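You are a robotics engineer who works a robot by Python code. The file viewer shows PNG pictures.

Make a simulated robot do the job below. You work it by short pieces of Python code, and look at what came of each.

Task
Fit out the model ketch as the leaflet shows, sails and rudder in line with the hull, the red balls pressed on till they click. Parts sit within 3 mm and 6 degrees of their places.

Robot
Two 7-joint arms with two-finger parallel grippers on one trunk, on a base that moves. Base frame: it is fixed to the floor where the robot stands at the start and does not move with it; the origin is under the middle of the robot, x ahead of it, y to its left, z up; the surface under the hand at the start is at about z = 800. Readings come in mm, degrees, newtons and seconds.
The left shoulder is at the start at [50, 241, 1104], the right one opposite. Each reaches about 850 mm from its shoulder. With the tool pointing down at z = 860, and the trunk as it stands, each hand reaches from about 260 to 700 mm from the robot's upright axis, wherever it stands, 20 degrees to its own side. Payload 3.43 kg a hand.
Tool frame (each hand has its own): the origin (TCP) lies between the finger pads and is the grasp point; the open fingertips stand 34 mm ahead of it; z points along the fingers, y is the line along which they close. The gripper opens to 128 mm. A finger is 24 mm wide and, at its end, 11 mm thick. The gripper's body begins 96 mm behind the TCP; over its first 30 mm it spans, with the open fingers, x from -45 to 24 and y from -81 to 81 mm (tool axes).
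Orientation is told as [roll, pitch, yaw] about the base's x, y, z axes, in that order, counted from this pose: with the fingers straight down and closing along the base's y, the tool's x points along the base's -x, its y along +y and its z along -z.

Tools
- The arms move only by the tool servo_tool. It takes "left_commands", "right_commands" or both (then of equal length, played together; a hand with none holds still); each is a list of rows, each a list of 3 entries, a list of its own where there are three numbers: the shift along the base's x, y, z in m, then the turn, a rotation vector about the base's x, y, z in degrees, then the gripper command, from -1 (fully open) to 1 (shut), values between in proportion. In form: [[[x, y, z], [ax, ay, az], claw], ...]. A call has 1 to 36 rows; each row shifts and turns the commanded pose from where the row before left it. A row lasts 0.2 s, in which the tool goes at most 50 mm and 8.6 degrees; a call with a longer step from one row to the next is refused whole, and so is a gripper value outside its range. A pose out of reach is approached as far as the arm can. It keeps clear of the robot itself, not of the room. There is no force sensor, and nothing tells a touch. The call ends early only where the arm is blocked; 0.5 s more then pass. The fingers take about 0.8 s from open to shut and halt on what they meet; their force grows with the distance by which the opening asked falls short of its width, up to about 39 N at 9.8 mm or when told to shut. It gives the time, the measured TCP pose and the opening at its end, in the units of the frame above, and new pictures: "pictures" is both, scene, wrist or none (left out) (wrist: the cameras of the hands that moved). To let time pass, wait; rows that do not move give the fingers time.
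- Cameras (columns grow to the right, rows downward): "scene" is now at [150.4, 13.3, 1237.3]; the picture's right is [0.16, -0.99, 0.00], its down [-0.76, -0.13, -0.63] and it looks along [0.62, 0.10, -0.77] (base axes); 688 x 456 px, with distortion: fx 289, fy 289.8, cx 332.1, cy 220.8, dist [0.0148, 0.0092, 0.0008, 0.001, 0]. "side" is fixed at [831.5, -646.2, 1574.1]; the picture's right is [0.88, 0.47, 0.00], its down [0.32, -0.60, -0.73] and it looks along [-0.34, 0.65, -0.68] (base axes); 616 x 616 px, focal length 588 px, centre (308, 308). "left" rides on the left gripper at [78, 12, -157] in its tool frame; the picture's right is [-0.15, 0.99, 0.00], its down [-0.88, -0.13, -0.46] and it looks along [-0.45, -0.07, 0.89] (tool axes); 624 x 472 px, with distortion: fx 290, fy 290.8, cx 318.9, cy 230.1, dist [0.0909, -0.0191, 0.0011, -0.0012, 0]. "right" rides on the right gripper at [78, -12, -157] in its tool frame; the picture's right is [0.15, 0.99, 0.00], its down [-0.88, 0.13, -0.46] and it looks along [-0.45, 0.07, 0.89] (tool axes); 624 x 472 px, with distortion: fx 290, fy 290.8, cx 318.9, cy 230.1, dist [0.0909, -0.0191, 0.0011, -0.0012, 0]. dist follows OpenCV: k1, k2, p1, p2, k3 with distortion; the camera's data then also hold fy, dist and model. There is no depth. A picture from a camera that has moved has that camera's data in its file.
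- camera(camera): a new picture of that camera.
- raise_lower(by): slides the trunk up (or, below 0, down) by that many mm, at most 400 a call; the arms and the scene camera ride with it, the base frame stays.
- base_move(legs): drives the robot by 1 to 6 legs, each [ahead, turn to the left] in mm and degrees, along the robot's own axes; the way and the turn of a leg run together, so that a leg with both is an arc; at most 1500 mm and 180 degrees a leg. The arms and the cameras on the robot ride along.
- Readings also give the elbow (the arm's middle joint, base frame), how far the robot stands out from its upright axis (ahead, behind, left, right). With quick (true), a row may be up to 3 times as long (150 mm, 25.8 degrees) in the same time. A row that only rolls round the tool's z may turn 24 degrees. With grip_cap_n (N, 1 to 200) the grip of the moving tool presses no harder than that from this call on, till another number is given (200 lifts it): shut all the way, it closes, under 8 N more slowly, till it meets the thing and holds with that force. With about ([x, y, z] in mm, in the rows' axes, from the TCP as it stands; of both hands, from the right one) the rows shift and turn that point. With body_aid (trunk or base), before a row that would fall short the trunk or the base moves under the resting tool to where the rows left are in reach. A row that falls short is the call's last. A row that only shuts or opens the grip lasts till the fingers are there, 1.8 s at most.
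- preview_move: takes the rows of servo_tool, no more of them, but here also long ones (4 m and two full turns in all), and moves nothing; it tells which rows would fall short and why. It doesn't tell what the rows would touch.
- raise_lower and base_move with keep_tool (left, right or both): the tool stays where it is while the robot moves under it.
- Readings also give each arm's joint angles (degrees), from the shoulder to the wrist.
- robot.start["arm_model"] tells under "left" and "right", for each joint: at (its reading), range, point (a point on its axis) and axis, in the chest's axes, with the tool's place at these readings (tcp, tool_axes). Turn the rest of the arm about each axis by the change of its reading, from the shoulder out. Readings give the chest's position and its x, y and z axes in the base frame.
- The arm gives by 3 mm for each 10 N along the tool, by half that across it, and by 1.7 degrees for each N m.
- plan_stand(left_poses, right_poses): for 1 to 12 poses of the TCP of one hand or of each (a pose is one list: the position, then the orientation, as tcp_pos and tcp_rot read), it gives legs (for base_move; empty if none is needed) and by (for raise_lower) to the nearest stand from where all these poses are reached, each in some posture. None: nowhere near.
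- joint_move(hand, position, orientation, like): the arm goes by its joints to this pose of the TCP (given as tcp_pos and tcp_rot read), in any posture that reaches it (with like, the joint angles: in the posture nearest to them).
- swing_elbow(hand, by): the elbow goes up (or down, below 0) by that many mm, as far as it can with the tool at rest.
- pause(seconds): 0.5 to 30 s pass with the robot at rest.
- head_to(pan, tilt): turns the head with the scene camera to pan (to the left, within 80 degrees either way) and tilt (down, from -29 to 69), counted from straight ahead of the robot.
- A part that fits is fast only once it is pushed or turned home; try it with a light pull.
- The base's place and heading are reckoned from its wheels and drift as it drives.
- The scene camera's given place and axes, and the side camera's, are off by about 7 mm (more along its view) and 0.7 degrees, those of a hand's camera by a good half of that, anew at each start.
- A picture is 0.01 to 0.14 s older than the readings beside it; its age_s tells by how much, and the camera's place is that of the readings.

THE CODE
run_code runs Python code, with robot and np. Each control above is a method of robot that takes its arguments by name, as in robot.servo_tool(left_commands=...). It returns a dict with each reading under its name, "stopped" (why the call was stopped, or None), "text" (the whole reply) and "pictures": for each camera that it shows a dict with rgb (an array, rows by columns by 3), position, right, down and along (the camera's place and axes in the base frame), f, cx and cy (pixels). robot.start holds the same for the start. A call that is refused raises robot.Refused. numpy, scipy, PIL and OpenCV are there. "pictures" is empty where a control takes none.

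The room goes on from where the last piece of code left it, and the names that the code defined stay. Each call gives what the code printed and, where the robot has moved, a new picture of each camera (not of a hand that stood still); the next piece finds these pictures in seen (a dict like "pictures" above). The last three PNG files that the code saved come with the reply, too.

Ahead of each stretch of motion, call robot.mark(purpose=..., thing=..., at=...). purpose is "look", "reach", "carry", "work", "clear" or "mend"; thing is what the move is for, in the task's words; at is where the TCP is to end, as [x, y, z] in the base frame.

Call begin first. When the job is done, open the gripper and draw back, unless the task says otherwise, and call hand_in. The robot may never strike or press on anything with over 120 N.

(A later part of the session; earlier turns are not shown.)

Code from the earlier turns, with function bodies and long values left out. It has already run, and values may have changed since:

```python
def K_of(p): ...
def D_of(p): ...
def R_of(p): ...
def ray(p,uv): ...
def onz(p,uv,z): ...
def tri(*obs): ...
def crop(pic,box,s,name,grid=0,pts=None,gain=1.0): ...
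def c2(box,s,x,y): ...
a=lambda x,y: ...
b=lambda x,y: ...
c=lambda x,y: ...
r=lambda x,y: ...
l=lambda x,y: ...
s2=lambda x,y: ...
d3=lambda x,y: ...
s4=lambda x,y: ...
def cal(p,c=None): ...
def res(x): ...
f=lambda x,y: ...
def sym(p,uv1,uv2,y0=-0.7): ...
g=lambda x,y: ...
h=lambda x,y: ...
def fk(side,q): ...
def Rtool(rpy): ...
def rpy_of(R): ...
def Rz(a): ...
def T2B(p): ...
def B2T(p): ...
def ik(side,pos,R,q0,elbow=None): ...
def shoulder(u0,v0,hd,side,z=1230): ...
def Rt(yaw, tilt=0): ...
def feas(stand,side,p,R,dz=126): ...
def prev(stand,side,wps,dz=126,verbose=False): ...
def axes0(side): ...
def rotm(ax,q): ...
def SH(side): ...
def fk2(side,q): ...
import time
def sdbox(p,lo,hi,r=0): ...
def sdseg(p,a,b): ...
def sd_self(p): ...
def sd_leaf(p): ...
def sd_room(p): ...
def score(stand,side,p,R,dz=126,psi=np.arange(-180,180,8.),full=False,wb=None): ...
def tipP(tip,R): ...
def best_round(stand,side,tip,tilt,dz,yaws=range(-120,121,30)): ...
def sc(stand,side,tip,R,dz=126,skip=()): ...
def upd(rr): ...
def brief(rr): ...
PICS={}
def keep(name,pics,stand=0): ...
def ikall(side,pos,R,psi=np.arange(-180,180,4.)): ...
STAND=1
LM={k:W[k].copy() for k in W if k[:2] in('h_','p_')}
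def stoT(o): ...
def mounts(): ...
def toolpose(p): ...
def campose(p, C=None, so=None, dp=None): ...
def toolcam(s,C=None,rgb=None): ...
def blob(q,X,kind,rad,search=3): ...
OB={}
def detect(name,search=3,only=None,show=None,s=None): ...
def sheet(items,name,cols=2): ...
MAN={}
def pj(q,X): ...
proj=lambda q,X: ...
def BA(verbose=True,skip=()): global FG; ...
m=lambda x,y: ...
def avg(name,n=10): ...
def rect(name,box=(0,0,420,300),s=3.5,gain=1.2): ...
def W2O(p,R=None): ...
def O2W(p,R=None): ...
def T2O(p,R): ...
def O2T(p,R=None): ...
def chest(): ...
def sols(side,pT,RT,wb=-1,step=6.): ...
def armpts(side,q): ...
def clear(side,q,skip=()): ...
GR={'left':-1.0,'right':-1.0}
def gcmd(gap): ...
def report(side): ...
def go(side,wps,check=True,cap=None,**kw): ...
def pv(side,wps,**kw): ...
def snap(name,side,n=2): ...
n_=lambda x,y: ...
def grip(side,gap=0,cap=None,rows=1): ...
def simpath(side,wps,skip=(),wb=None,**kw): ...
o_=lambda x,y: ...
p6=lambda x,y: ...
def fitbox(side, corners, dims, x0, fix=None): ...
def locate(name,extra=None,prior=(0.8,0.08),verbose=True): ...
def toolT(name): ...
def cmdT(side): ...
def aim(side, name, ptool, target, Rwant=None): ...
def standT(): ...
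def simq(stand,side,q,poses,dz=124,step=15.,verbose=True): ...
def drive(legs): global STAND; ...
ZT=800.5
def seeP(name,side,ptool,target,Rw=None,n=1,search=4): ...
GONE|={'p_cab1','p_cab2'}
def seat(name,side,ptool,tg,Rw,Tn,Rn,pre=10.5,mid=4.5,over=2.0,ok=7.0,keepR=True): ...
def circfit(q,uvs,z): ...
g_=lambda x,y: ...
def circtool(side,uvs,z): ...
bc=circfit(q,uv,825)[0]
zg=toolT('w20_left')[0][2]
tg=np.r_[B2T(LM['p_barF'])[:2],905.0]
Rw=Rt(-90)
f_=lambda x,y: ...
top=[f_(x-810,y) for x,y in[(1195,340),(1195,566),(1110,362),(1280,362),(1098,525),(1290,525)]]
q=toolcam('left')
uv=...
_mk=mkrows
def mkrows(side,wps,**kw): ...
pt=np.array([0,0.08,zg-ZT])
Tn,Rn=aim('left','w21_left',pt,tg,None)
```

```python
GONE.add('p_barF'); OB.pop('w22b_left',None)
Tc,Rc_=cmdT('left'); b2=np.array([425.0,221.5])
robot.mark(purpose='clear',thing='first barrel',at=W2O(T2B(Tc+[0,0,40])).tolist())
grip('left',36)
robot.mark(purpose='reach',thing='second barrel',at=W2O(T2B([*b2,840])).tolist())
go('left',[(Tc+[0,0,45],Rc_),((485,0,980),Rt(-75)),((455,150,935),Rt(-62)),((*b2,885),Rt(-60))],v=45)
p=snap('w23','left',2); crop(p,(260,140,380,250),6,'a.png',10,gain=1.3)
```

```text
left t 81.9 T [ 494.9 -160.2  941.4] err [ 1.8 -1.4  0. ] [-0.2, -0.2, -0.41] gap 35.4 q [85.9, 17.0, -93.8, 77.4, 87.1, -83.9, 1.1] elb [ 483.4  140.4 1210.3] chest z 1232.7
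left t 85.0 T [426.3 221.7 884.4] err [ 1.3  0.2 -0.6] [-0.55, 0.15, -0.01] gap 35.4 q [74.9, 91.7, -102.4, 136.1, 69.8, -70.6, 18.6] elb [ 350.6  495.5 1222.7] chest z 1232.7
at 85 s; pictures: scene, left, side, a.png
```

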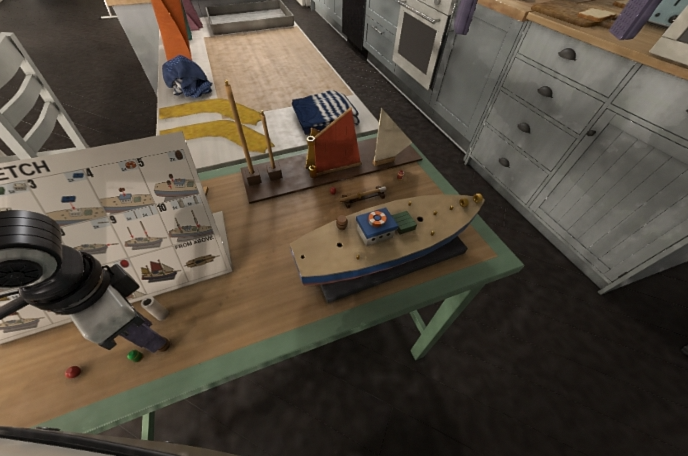

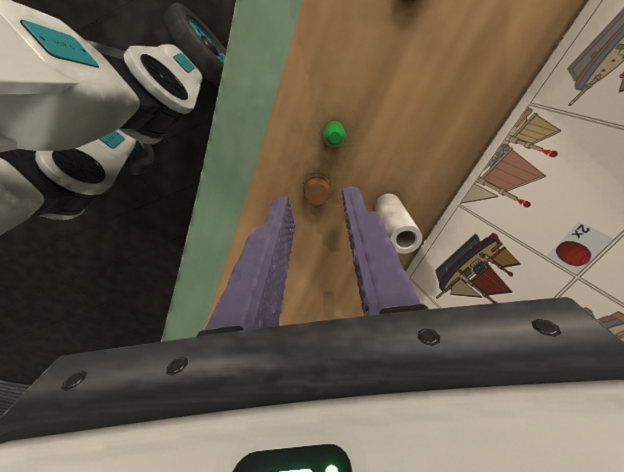

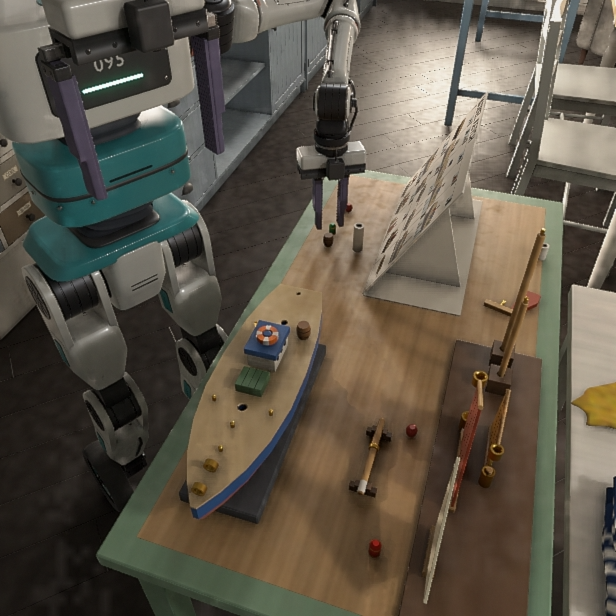

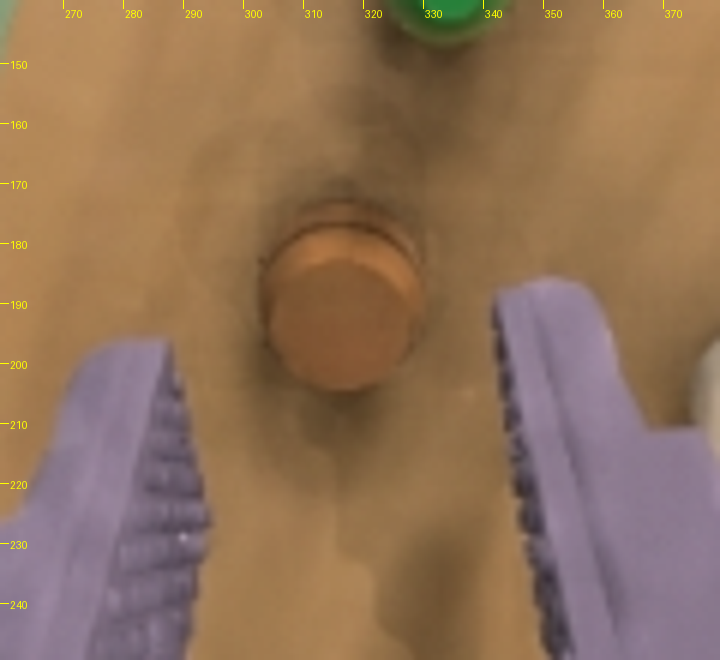

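```python
f_=lambda x,y:c2((260,140),6,x,y); q=campose(PICS['w23_left'])
bc=circfit(q,[f_(*x) for x in[(269,322),(412,320),(341,256),(340,390)]],826.3)[0]; print(bc)
Tn,Rn=aim('left','w23_left',np.zeros(3),[bc[0],bc[1],839.5],Rt(-60))
go('left',[(Tn,Rn)],v=30)
grip('left',0,cap=15)
p=snap('w24','left',1); zg=toolT('w24_left')[0][2]; print(zg)
tg=np.r_[B2T(LM['p_barN'])[:2],904.9]; Rw=Rt(-90); pt=np.array([0,0,zg-ZT])
robot.mark(purpose='carry',thing='second barrel',at=W2O(T2B(tg+[0,0,38])).tolist())
go('left',[(Tn+[3,-3,55],Rn),((450,130,940),Rt(-65)),((435,-10,980),Rt(-78)),((416,-130,975),Rt(-88)),(tg-Rw@pt+[0,0,13.5]-[0.5,-1,1.2],Rw)],v=45)
seeP('w25','left',pt,tg,None,n=2); print(OB['w25_left'].keys())
sheet([crop(PICS[n],(275,170,365,250),9,None,10,top,gain=1.4) for n in('w24_left','w25_left')],'a.png')
crop(PICS['w23_left'],(310,110,360,160),12,'b.png',10,gain=1.3)
```

```text
[425.6 221.8   9.1]
part now [426.8, 221.27, 884.7] target [425.57, 221.76, 839.5] turn [0.47, -0.01, 0.05]
left t 86.3 T [425.2 221.2 840.3] err [ 1.5 -0.8  0.5] [-0.41, -0.3, -0.07] gap 35.4 q [69.3, 87.0, -106.1, 132.0, 62.3, -64.4, 22.6] elb [ 371.6  483.9 1211.1] chest z 1232.7
left t 87.4 T [425.3 221.2 840.2] err [ 1.6 -0.8  0.4] [-0.41, -0.3, -0.07] gap 21.6 q [69.2, 87.0, -106.1, 132.0, 62.2, -64.4, 22.6] elb [ 371.6  483.9 1211.1] chest z 1232.7
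840.2401680582673
left t 90.3 T [ 414.3 -160.2  958.2] err [ 0.9 -1.1  1.3] [-0.4, 0.1, -0.31] gap 21.6 q [87.1, 16.1, -93.0, 91.4, 87.0, -85.9, 16.1] elb [ 477.8  134.3 1217. ] chest z 1231.9
w25_left dp [-0.48, -0.05, 0.33, 0.0, 0.0, 0.0] n 2 max res 0.3
actual-cmd [0.65, -0.51, 1.1]
part now [413.97, -159.9, 918.3] target [413.86, -160.13, 904.9] turn [0.0, 0.0, 0.0]
dict_keys(['h_rud', 'h_miz'])
at 90 s; pictures: scene, left, side, a.png, b.png
```

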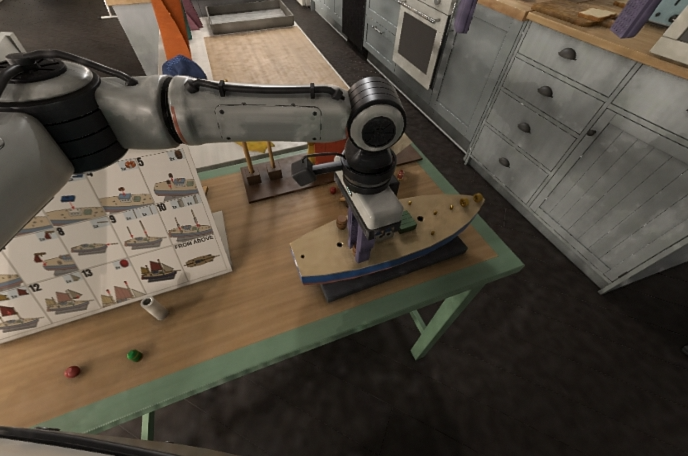

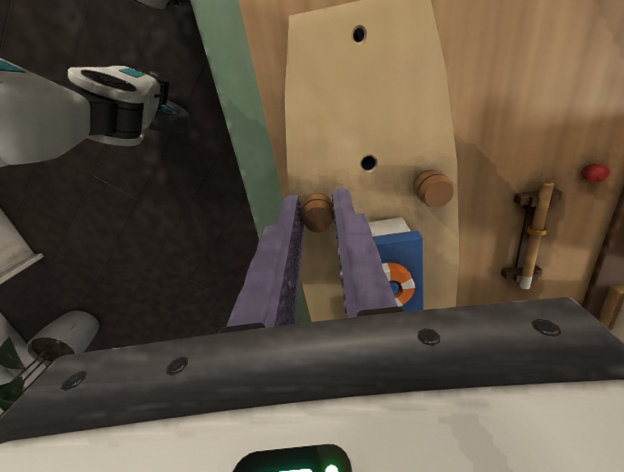

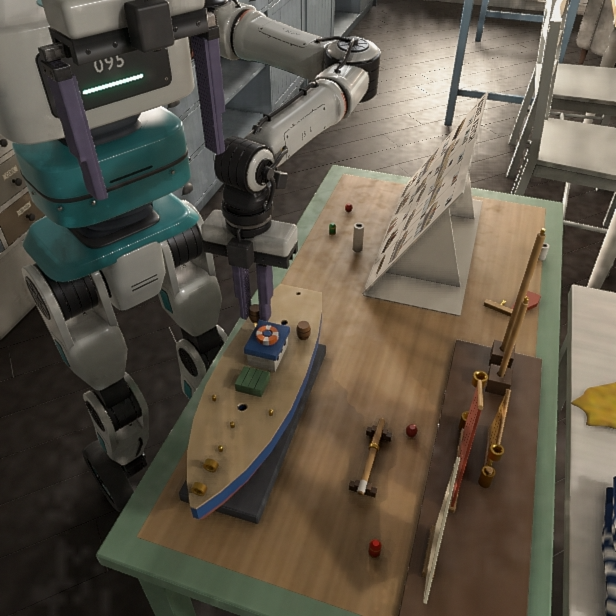

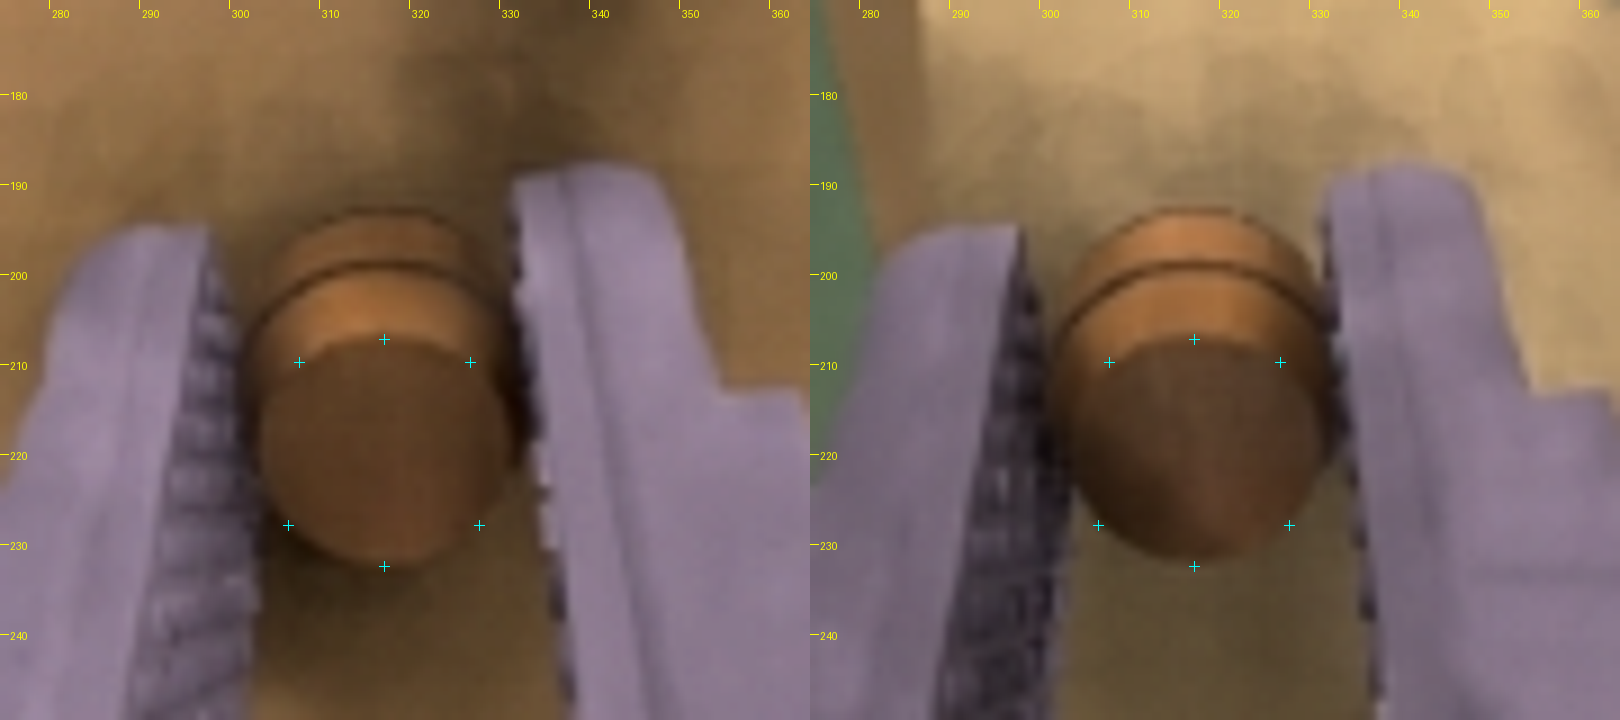

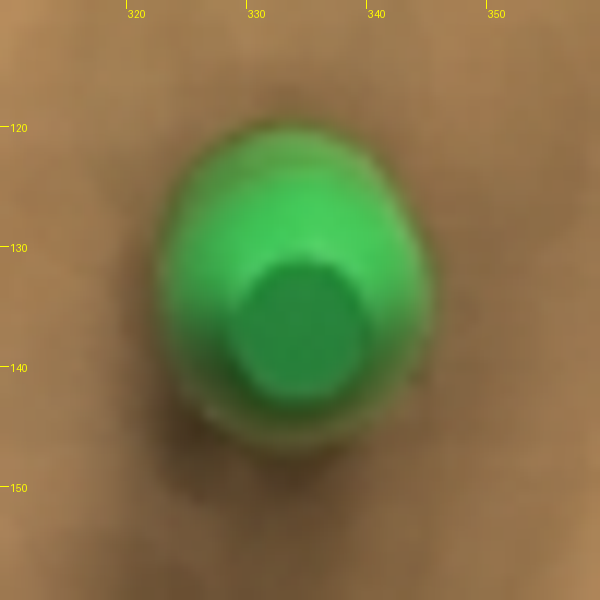

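```python
pt=np.array([0.2,0.08,zg-ZT]); Tn,Rn=aim('left','w25_left',pt,tg,None)
robot.mark(purpose='work',thing='second barrel',at=W2O(T2B(tg+[0,0,39])).tolist())
ok_=seat('w26','left',pt,tg,None,Tn+[-0.1,0.25,0],Rn,pre=11,mid=5,ok=7.3,over=2)
crop(PICS[list(PICS)[-1]],(275,170,365,250),7,'a.png',10,top,gain=1.4)
gl=tri((campose(PICS['w23_left']),c2((310,110),12,301,331)),(campose(PICS['w1_left']),c2((390,40),5.5,232,153))); print(B2T(gl[0]),gl[1])
```

```text
part now [414.05, -159.7, 918.3] target [413.86, -160.13, 904.9] turn [0.0, 0.0, 0.0]
left t 91.5 T [ 414.4 -160.3  948.8] err [ 1.3 -1.   0.3] [-0.3, 0.1, -0.21] gap 21.6 q [86.2, 15.8, -93.4, 91.0, 86.2, -85.3, 16.1] elb [ 478.3  131.1 1210.1] chest z 1231.9
w26a_left dp [-0.66, 0.51, 0.51, 0.01, 0.0, 0.02] n 2 max res 0.3
actual-cmd [0.72, -1.47, 1.09]
part now [413.8, -160.78, 909.88] target [413.86, -160.13, 904.9] turn [0.0, 0.0, 0.0]
left t 92.1 T [ 413.7 -159.4  944.9] err [ 0.7 -0.1  3.4] [-0.5, 0.0, -0.11] gap 21.6 q [85.7, 15.9, -93.7, 91.1, 85.6, -84.8, 16.1] elb [ 480.4  134.8 1206.2] chest z 1232.1
w26b_left dp [-0.82, -0.63, 0.35, -0.0, 0.0, 0.01] n 2 max res 0.3
actual-cmd [0.79, -0.48, 3.8]
part now [413.95, -159.93, 905.6] target [413.86, -160.13, 904.9] turn [0.0, 0.0, 0.0]
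[423.2 264.9 824.3] [0.3 0.3]
at 92 s; pictures: scene, left, side, a.png
```

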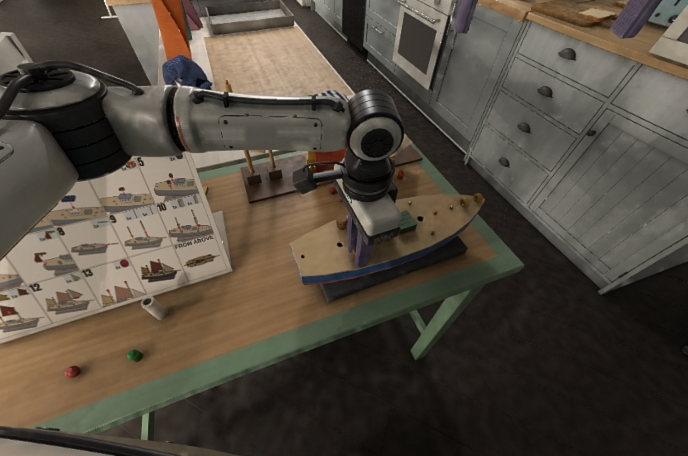

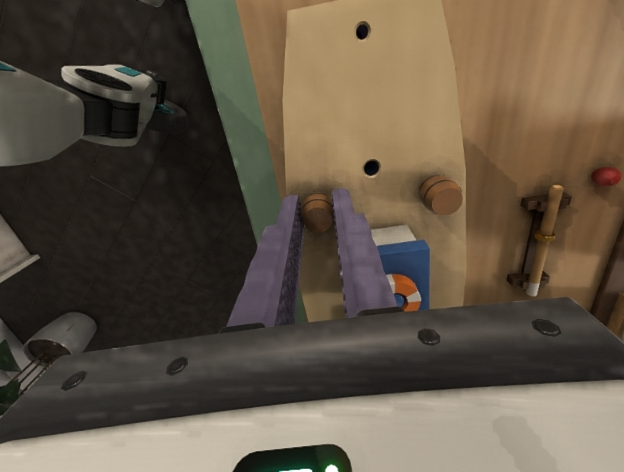

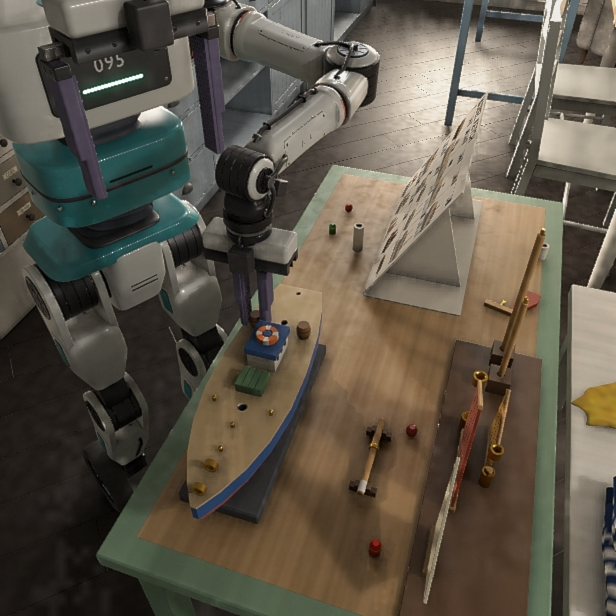

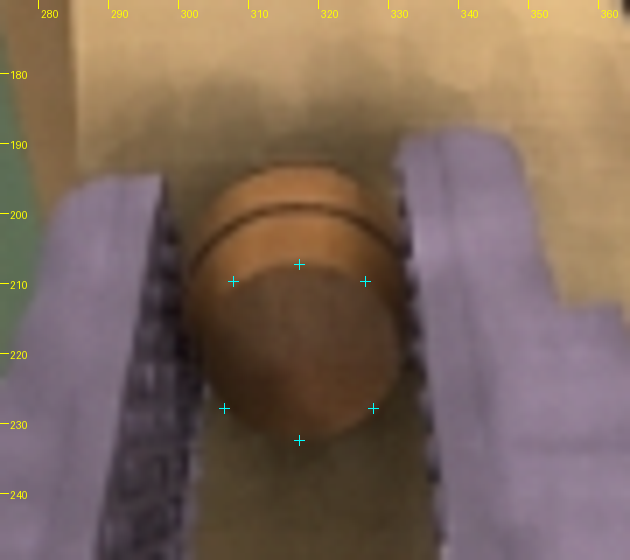

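```python
GONE.add('p_barN')
Tc,Rc_=cmdT('left'); g3=B2T(gl[0])
robot.mark(purpose='clear',thing='second barrel',at=W2O(T2B(Tc+[0,0,40])).tolist())
grip('left',34)
robot.mark(purpose='reach',thing='green lamp',at=W2O(T2B([g3[0],g3[1],838])).tolist())
Tn=np.array([g3[0]-1.3,g3[1]+0.7,837.5])
go('left',[(Tc+[0,0,45],Rc_),((435,0,980),Rt(-75)),((440,160,925),Rt(-62)),(Tn+[0,-3,45],Rt(-60)),(Tn+[0,0,20],Rt(-60)),(Tn,Rt(-60))],v=42,blend=18)
p=snap('w27','left',1)
grip('left',0,cap=15)
p=snap('w28','left',2); zg=toolT('w28_left')[0][2]; print(zg)
sheet([crop(PICS[n],(275,170,365,250),9,None,10,gain=1.4) for n in('w27_left','w28_left')],'a.png')
```

```text
left t 92.9 T [ 413.4 -158.8  942.8] err [0.3 0.5 1.3] [-0.4, 0.0, -0.11] gap 34.0 q [85.6, 15.9, -93.8, 91.1, 85.5, -84.7, 16.2] elb [ 479.5  137.2 1205.4] chest z 1231.9
left t 96.2 T [422.8 266.  839.5] err [0.9 0.4 2. ] [-0.43, -0.25, -0.11] gap 34.0 q [67.4, 96.2, -106.7, 131.7, 63.2, -59.6, 13.2] elb [ 329.9  506.  1232.2] chest z 1232.4
left t 97.8 T [422.6 266.1 839.4] err [0.7 0.4 1.9] [-0.43, -0.25, -0.11] gap 15.2 q [67.4, 96.2, -106.7, 131.7, 63.2, -59.6, 13.2] elb [ 329.9  506.  1232.2] chest z 1232.4
839.4171061551775
at 98 s; pictures: scene, left, side, a.png
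```

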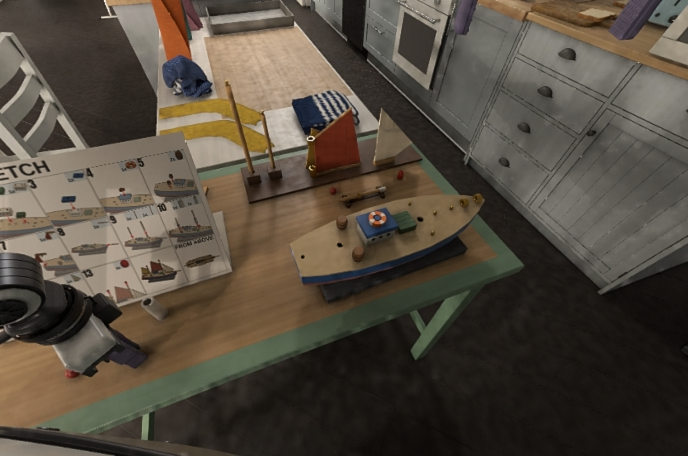

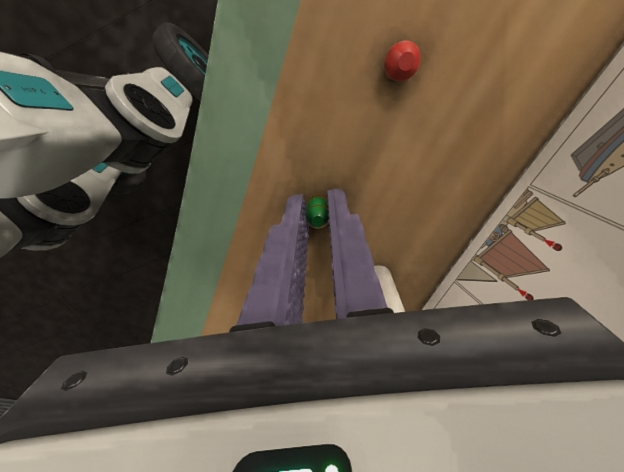

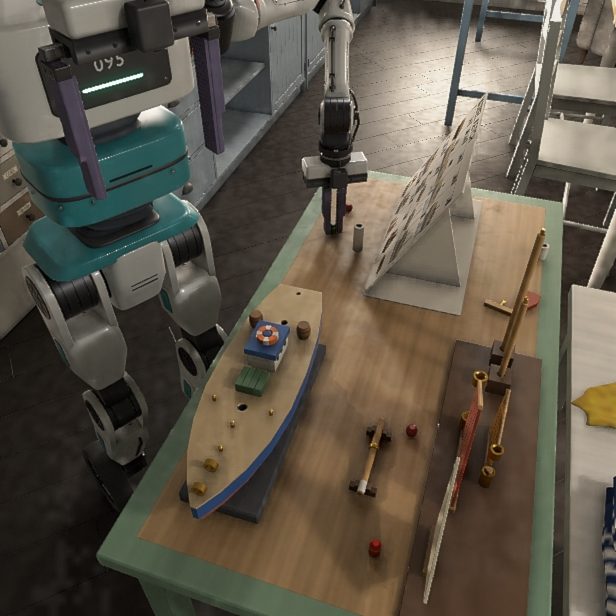

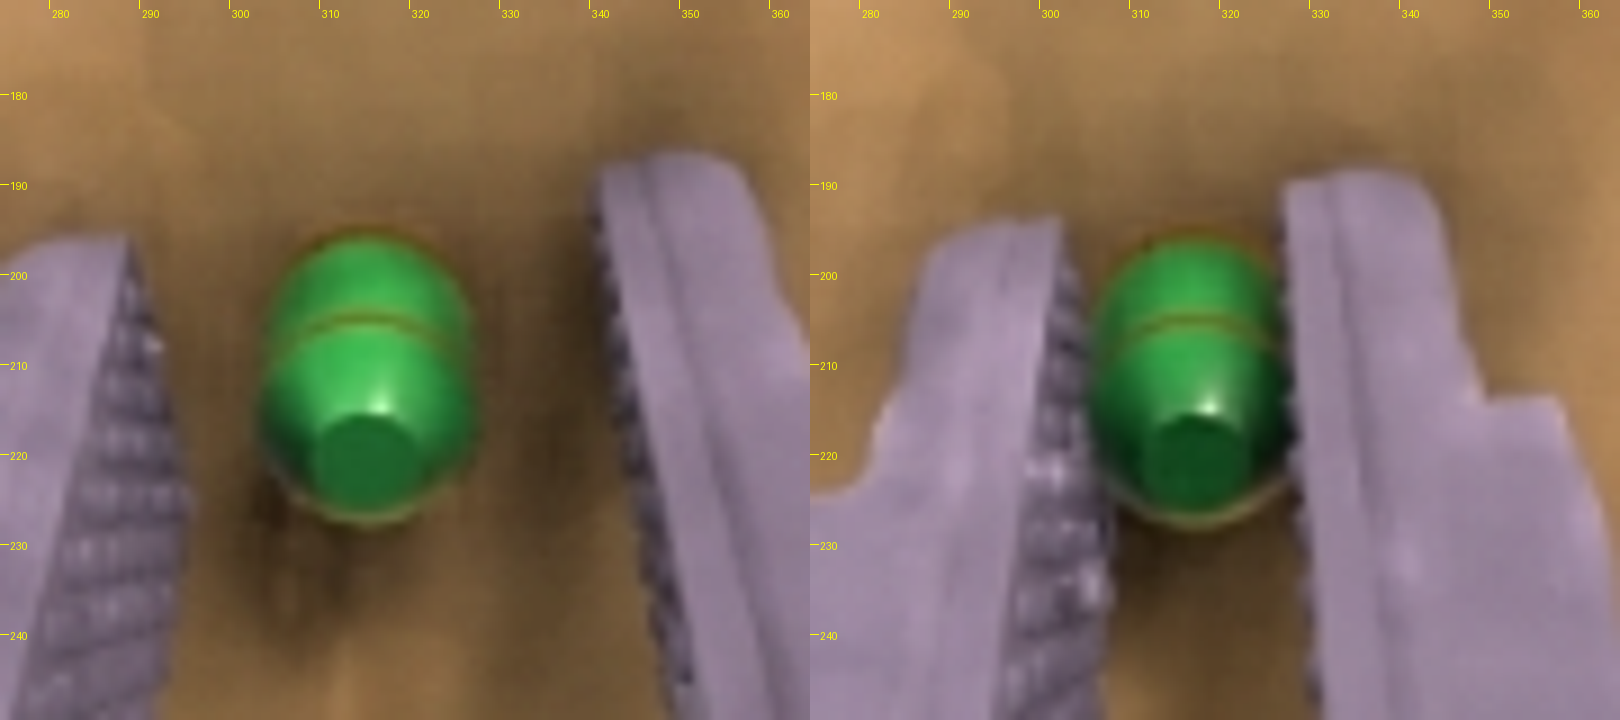

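```python
f_=lambda x,y:c2((275,170),9,x,y); q=toolcam('left')
ltop=f_(387,462); a1=onz(q,ltop,zg-824.3); a2=onz(q,f_(385,229),zg-ZT-1.0); print(a1,a2-[8.2,0,0])
pt=np.array([a1[0],0.05,zg-ZT]); tg=np.r_[B2T(LM['p_lampN'])[:2],904.9]; Rw=Rt(-30)
Tc,Rc_=cmdT('left'); H_=standT(); sh=150*np.array([np.cos(np.radians(H_[2])),np.sin(np.radians(H_[2])),0]); print(H_)
robot.mark(purpose='carry',thing='green lamp',at=W2O(T2B(tg+[0,0,39])).tolist())
if go('left',[(Tc+[3,-3,55],Rc_),((440,130,945),Rt(-55)),((380,-60,985),Rt(-40)),(tg+[0,0,80]-sh,Rw)],v=45):
    rr=drive([[150,0]])
    keep('g0',rr['pictures'],STAND); snap('g0','left',1); print(detect('g0_scene',search=5),detect('g0_left',search=7))
```

```text
[-1.3  0.1 15.1] [-0.5  1.3 37.9]
(np.float64(18.354145002861394), np.float64(52.66626750703393), np.float64(-30.9078066592336))
left t 101.3 T [ 283.2 -244.5  985.4] err [ 0.1 -1.6  0.5] [-0.29, -0.3, -0.21] gap 15.2 q [88.0, -7.1, -90.0, 82.5, 87.5, -89.9, 90.3] elb [ 416.1   26.9 1223.2] chest z 1232.4
None [143.0, -1.0, -21.1] [147.3, -0.2, 1232.0]
left t 103.0 T [ 409.2 -318.9  984.2] err [ 0.3  2.3 -0.7] [-0.2, -0.34, -0.28] gap 15.2 q [88.0, -7.1, -90.0, 82.6, 87.5, -89.9, 90.2] elb [ 544.3  -50.9 1223.4] chest z 1232.0
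right t 103.0 T [ 512.2 -385.7 1294. ] err [ 1.2  1.9 -2.1] [0.19, 0.12, 0.06] gap 128.1 q [123.0, 15.6, -88.8, 57.3, -67.1, 114.9, -132.9] elb [ 245.1 -440.  1397.5] chest z 1232.0
{'h_rud': [-0.1, 0.5], 'h_miz': [-0.0, 0.5], 'p_lampF': [-4.0, -5.0]} {'h_miz': [1.9, -1.3], 'p_jib1': [0.2, -0.7]}
at 103 s; pictures: scene, right, left, side
```

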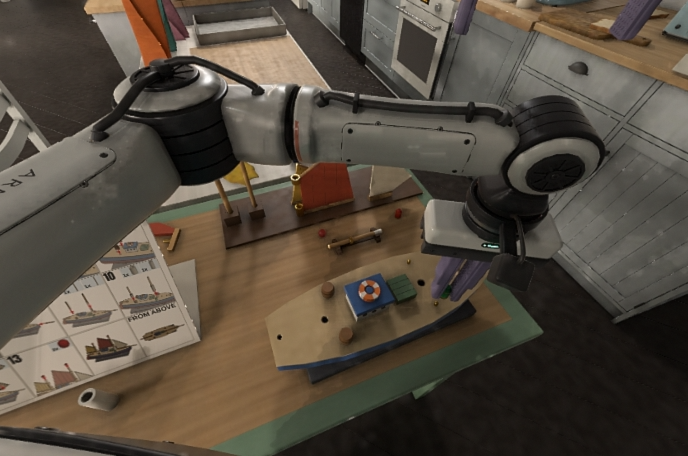

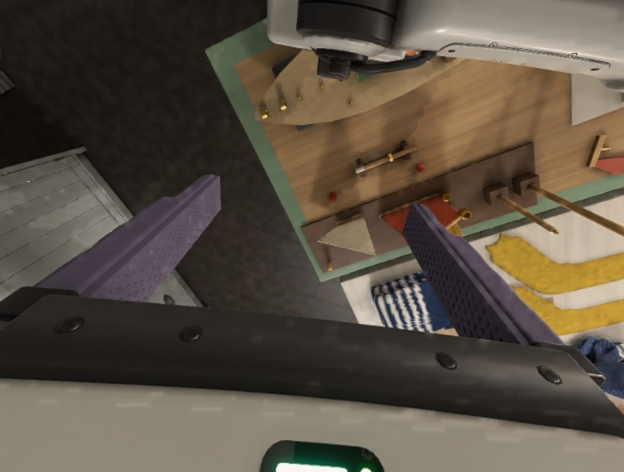

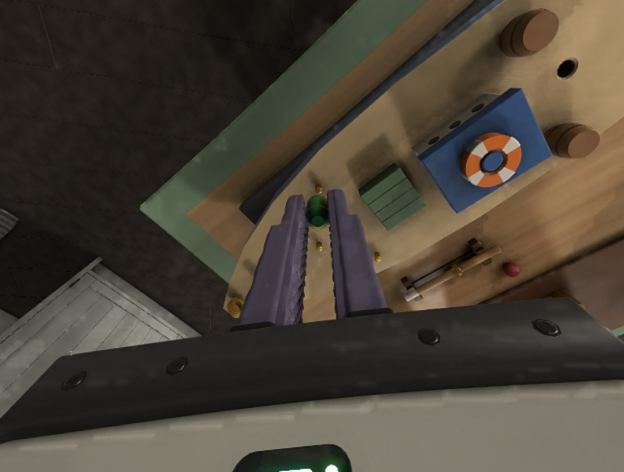

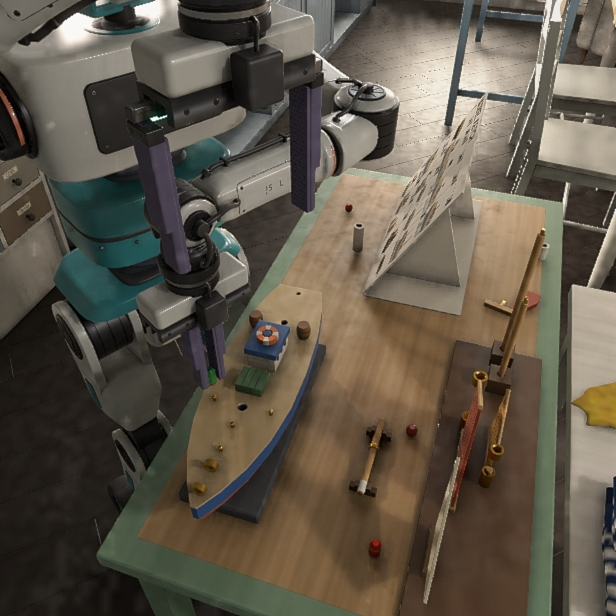

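```python
OB['g0_scene'].pop('p_lampF')
q=campose(PICS['g0_left'])
crop(PICS['g0_left'],(290,160,430,280),10,'a.png',10,proj(q,[LM[k] for k in('p_lampN','p_lampF','p_jib1')]),gain=1.4)
keep('g0',{'right':seen['right']},STAND); print(detect('g0_right',search=4))
```

```text
{'p_lampF': [-0.2, -1.6], 'p_jib1': [0.1, -1.3], 'p_jib2': [-0.1, -1.1]}
at 103 s; pictures: a.png
```

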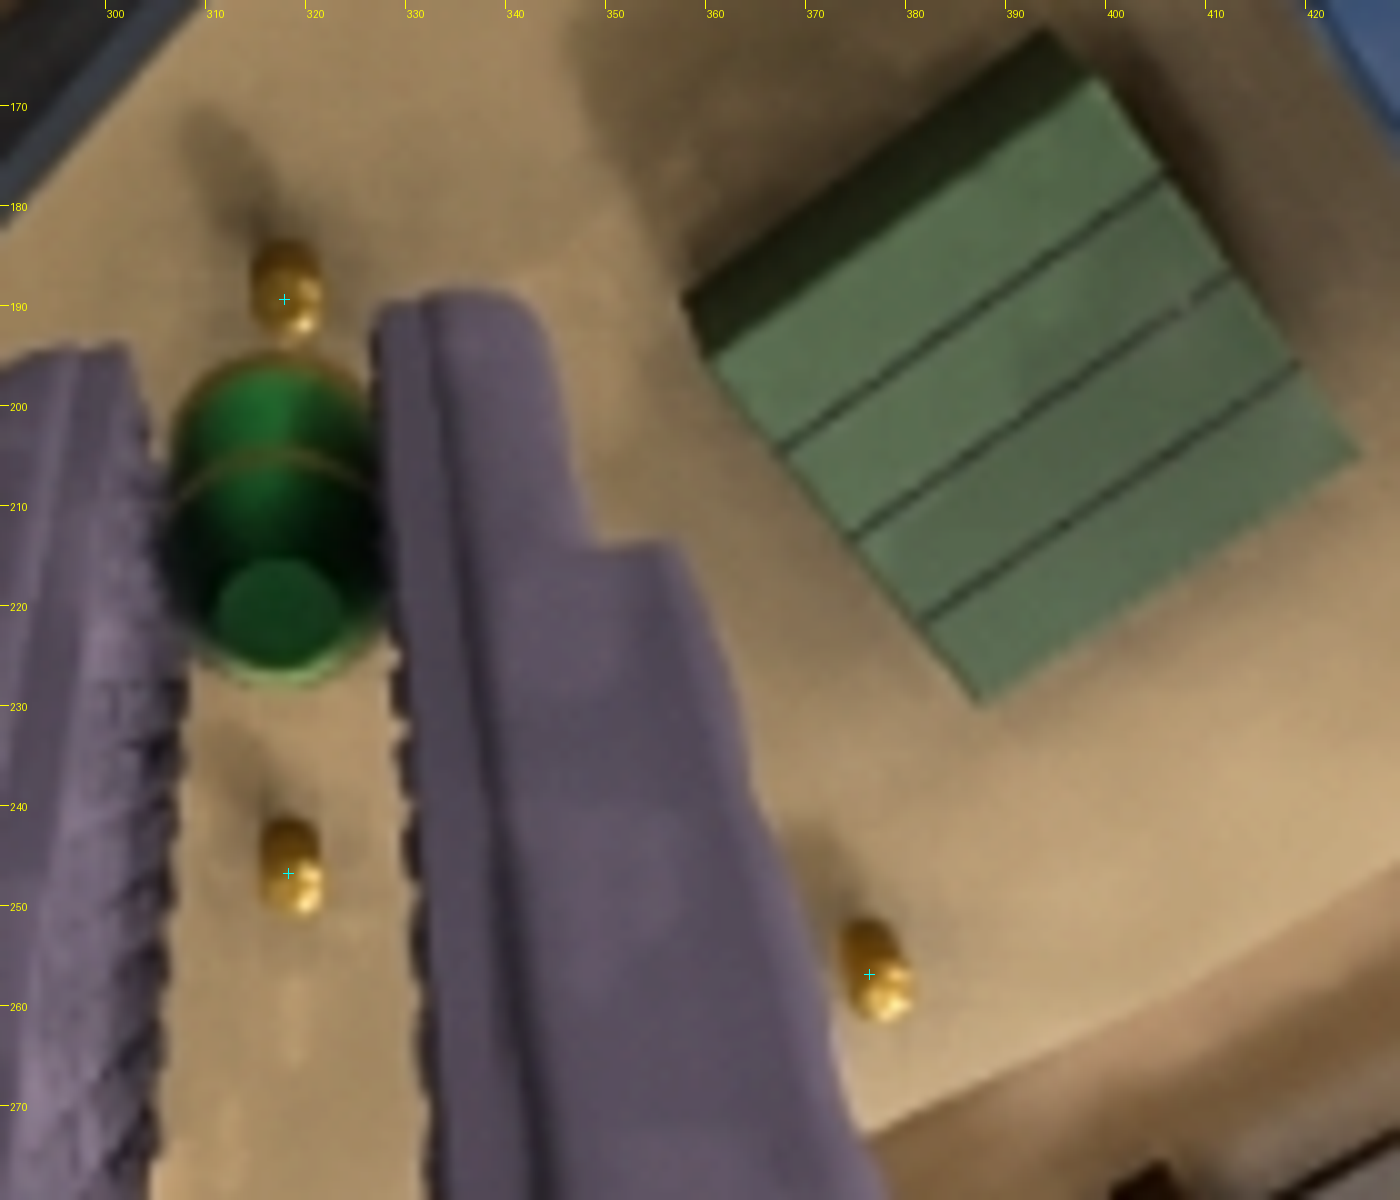

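```python
def blob(q,X,kind,rad,search=3):
    uv=proj(q,X)[0]; d=(X-q['position'])@q['along']
    if d<30: return None
    r=rad*q['f']/d*1.15+1.2; H,Wd=q['rgb'].shape[:2]; m=int(r+search+6)
    if not(m<uv[0]<Wd-m and m<uv[1]<H-m): return None
    u0,v0=int(uv[0])-m,int(uv[1])-m; a=q['rgb'][v0:v0+2*m+1,u0:u0+2*m+1].astype(float)
    yy,xx=np.mgrid[v0:v0+2*m+1,u0:u0+2*m+1]; c=uv.copy(); BR=a[...,2]/np.maximum(a[...,0],1); GRr=a[...,1]/np.maximum(a[...,0],1)
    for it in range(6):
        rr_=np.hypot(xx-c[0],yy-c[1]); ring=(rr_>r-0.5)&(rr_<r+2.5); dk=ring&(BR>0.42)&(BR<0.78)&(GRr>0.72)&(GRr<0.95)
        if dk.sum()<0.65*ring.sum(): return None
        bg=np.median(a[dk],0)
        if kind=='h':
            w=np.clip((0.8-a.sum(2)/bg.sum())/0.55,0,1)
            if dk.sum()<0.88*ring.sum(): return None
        else:
            w=np.clip((bg[2]/bg[0]-BR-0.04)/0.13,0,1); w=np.maximum(w,np.clip((a[...,1]/bg[1]-1.1)/0.15,0,1)*(BR<0.95)); w=w*(GRr<1.02)
            if it==5 and (((BR>0.98)|(GRr>1.05))&(rr_<r-2.2)&(a[...,1]<1.3*bg[1])).sum()>2: return None
        w=w*(rr_<r+(search if it<2 else 0.3))
        if w.sum()<0.15*np.pi*(r-1.2)**2+1: return None
        c=np.array([(w*xx).sum(),(w*yy).sum()])/w.sum()
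    return c if np.linalg.norm(c-uv)<search+1 else None
print(detect('g0_left',search=4))
f_=lambda x,y:np.array(c2((290,160),10,x,y))
MAN['g0_left']={'p_lampN':(f_(287,289),0.4)}
for i,x in enumerate([(707,362),(1097,76),(1365,455),(983,709)]):
    MAN['g0_left']['H%d'%i]=(f_(*x),0.4); LM['H%d'%i]=onz(campose(PICS['g0_left']),f_(*x),920)
f2=lambda x,y:np.array(c2((190,90),5.5,x,y))
MAN['w11_left']={'H0':(f2(111,521),0.4),'H1':(f2(362,483),0.4),'H3':(f2(194,773),0.4)}
f3=lambda x,y:np.array(c2((190,10),5,x,y)); MAN['w3_left']={'H3':(f3(834,1371),0.5)}
t0=time.time(); BA(); print(time.time()-t0)
for k in LM:
    if k[0] in 'hpH' and 'hatc' not in k: print(k,np.round(B2T(LM[k]),2).tolist())
```

```text
{'h_miz': [1.9, -1.3], 'p_lampN': [0.5, 0.4], 'p_lampF': [0.3, -0.8], 'p_jib1': [0.2, -0.6]}
rms 0.42 max 3.4 FG [11.61, 0.88, 33.84]
scene [-1.67, -2.65, 2.08, -0.34, 0.57, 0.39] [0.9, 1.32, 0.78, 0.14, 0.1, 0.06]
side [-3.66, -0.39, 2.13, -0.19, 0.02, -0.03] [1.81, 1.79, 1.5, 0.1, 0.1, 0.11]
left [0.71, -1.57, 2.56, 0.16, 0.04, -0.33] [0.18, 0.31, 0.55, 0.06, 0.04, 0.04]
right [3.16, -0.47, 3.18, 0.19, 0.08, -0.13] [0.31, 0.35, 0.6, 0.07, 0.07, 0.05]
stands {1: [0.95, 1.12, 0.03], 2: [-0.17, 2.13, 0.13], 3: [0.84, 1.73, 0.24]} deck z 904.69 +- 0.6
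2.2644221782684326
h_rud [453.76, -64.62, 904.72]
h_miz [454.12, -139.38, 904.69]
h_main [455.32, -319.39, 904.75]
p_barN [413.99, -159.98, 909.77]
p_barF [493.88, -159.6, 909.62]
p_cab1 [454.17, -199.72, 909.71]
p_cab2 [454.38, -229.71, 909.71]
p_hat1 [454.55, -267.68, 909.68]
p_hat2 [454.72, -287.45, 909.7]
p_lampN [411.91, -319.73, 909.61]
p_lampF [497.69, -319.28, 909.65]
p_jib1 [454.99, -354.4, 909.69]
p_jib2 [455.16, -394.27, 909.65]
H0 [434.67, -295.33, 920.45]
H1 [433.99, -259.52, 921.66]
H2 [474.67, -259.22, 920.11]
H3 [474.0, -295.22, 921.5]
at 103 s; pictures: none, as the robot has not moved
```

```python
pt=np.array([-1.1,0.05,zg-ZT]); tg=np.r_[B2T(LM['p_lampN'])[:2],904.9]
print('actual-cmd',toolT('g0_left')[0]-cmdT('left')[0])
Tn,Rn=aim('left','g0_left',pt,tg,Rt(-30))
go('left',[(Tn+[0,0,13],Rn)],v=20)
GONE.add('p_lampN')
Tn,Rn=seeP('g1','left',pt,tg,None,n=2); print(OB['g1_left'].keys())
q=campose(PICS['g1_left'])
crop(PICS['g1_left'],(290,160,450,290),8,'a.png',10,list(proj(q,[LM[k] for k in('p_lampF','p_jib1','H0','H1','H2','H3')]))+[ltop],gain=1.4)
```

```text
actual-cmd [ 0.8  2.  -0.3]
part now [411.96, -320.61, 945.72] target [411.91, -319.73, 904.9] turn [0.27, 0.37, 0.41]
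left t 104.0 T [ 409.1 -319.9  960.6] err [-1.1  1.3  3.5] [-0.44, -0.27, -0.19] gap 15.2 q [85.4, -6.9, -91.8, 82.0, 85.6, -88.0, 90.2] elb [ 546.8  -48.8 1206.3] chest z 1232.0
g1_left dp [0.79, 0.19, -0.33, -0.02, -0.01, 0.02] n 2 max res 0.6
actual-cmd [1.1, 2.14, 2.74]
part now [412.18, -319.73, 920.91] target [411.91, -319.73, 904.9] turn [0.0, 0.0, 0.0]
dict_keys(['h_miz', 'p_jib1'])
at 104 s; pictures: scene, left, side, a.png
```

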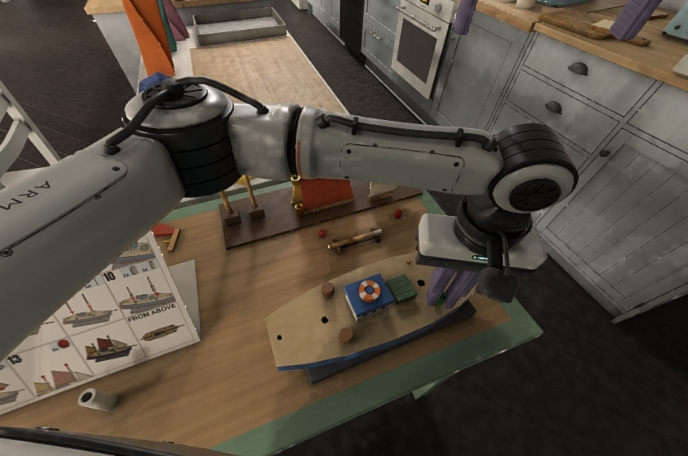

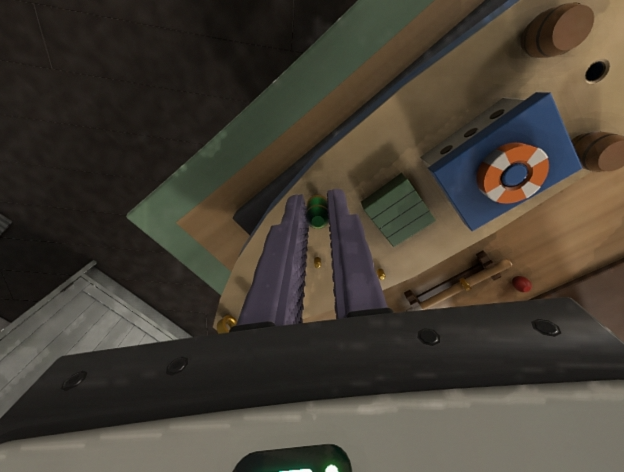

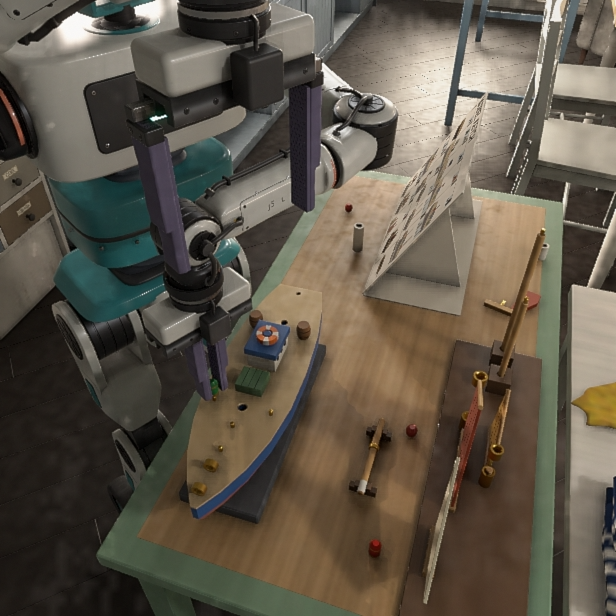

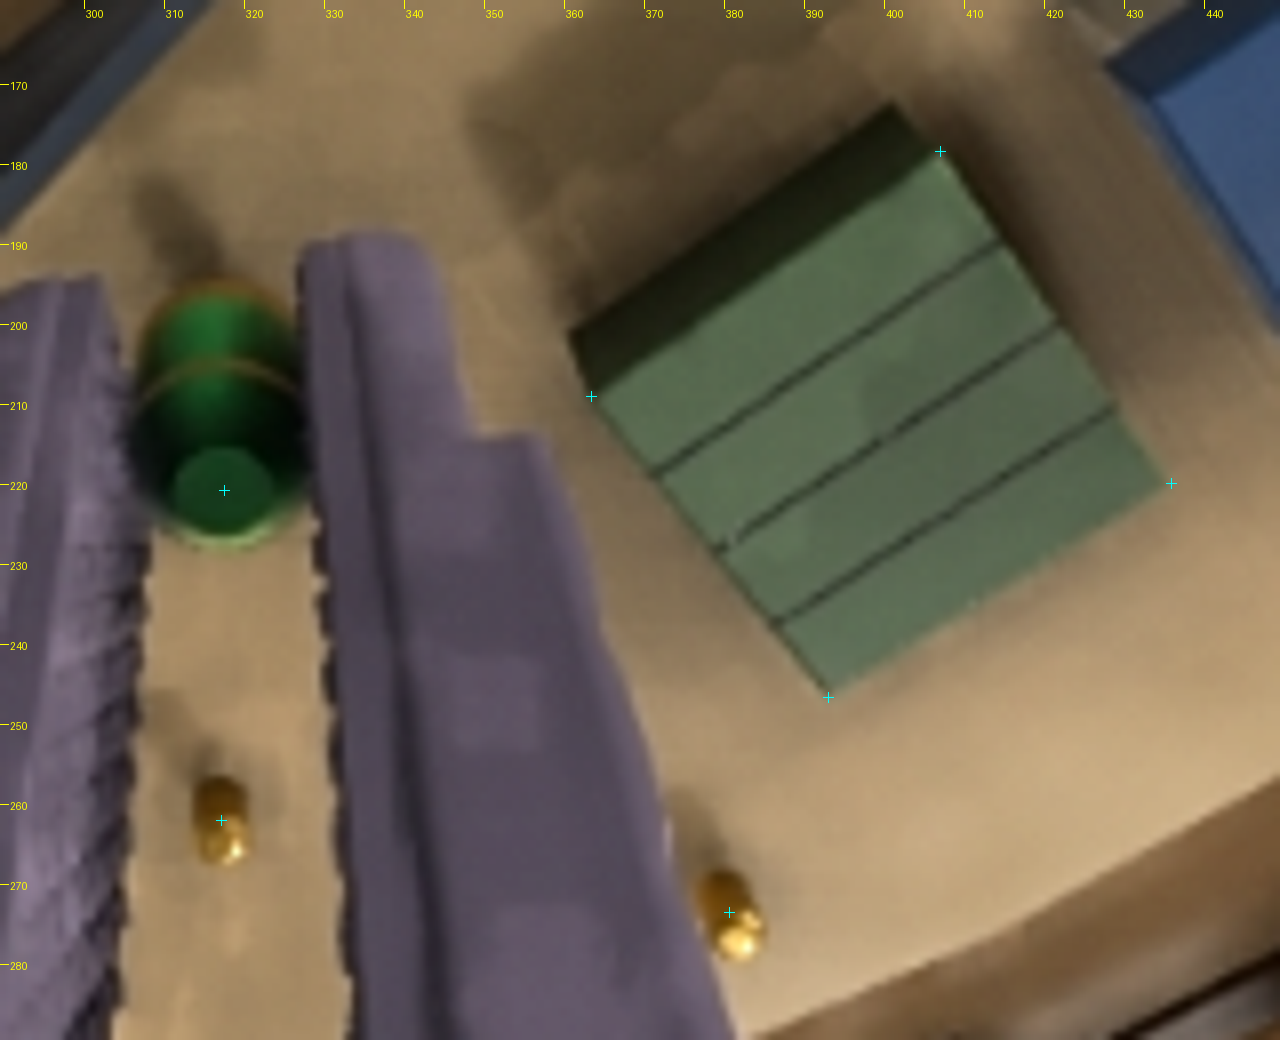

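```python
robot.mark(purpose='work',thing='green lamp',at=W2O(T2B(tg+[0,0,39])).tolist())
ok_=seat('g2','left',pt,tg,None,Tn+[0,0,1.7],Rn,pre=11,mid=5,ok=7.3,over=2)
p=PICS[list(PICS)[-1]]; q=campose(p)
crop(p,(290,160,450,300),6,'a.png',10,list(proj(q,[LM[k] for k in('p_lampF','p_jib1','H0','H1','H2','H3')]))+[ltop],gain=1.4)
```

```text
left t 105.2 T [ 411.1 -319.8  950.4] err [1.2 1.5 2.6] [-0.49, -0.36, -0.19] gap 15.2 q [84.5, -7.0, -92.5, 81.8, 84.8, -87.2, 90.2] elb [ 542.4  -50.9 1200.3] chest z 1232.0
g2a_left dp [0.02, 0.53, -0.15, 0.0, 0.0, 0.0] n 1 max res 0.2
actual-cmd [1.59, 1.67, 2.78]
part now [412.49, -320.23, 911.65] target [411.91, -319.73, 904.9] turn [0.0, 0.0, 0.0]
left t 105.9 T [ 409.9 -319.7  943.8] err [-0.   1.6  3. ] [-0.54, -0.44, -0.19] gap 15.2 q [83.8, -7.1, -93.1, 81.6, 84.1, -86.7, 90.2] elb [ 542.3  -49.4 1195.9] chest z 1232.0
g2b_left dp [0.49, 0.3, 0.18, 0.0, -0.0, 0.0] n 1 max res 0.2
actual-cmd [1.47, 1.74, 2.9]
part now [412.4, -320.19, 904.76] target [411.91, -319.73, 904.9] turn [0.0, 0.0, 0.0]
at 106 s; pictures: scene, left, side, a.png
```

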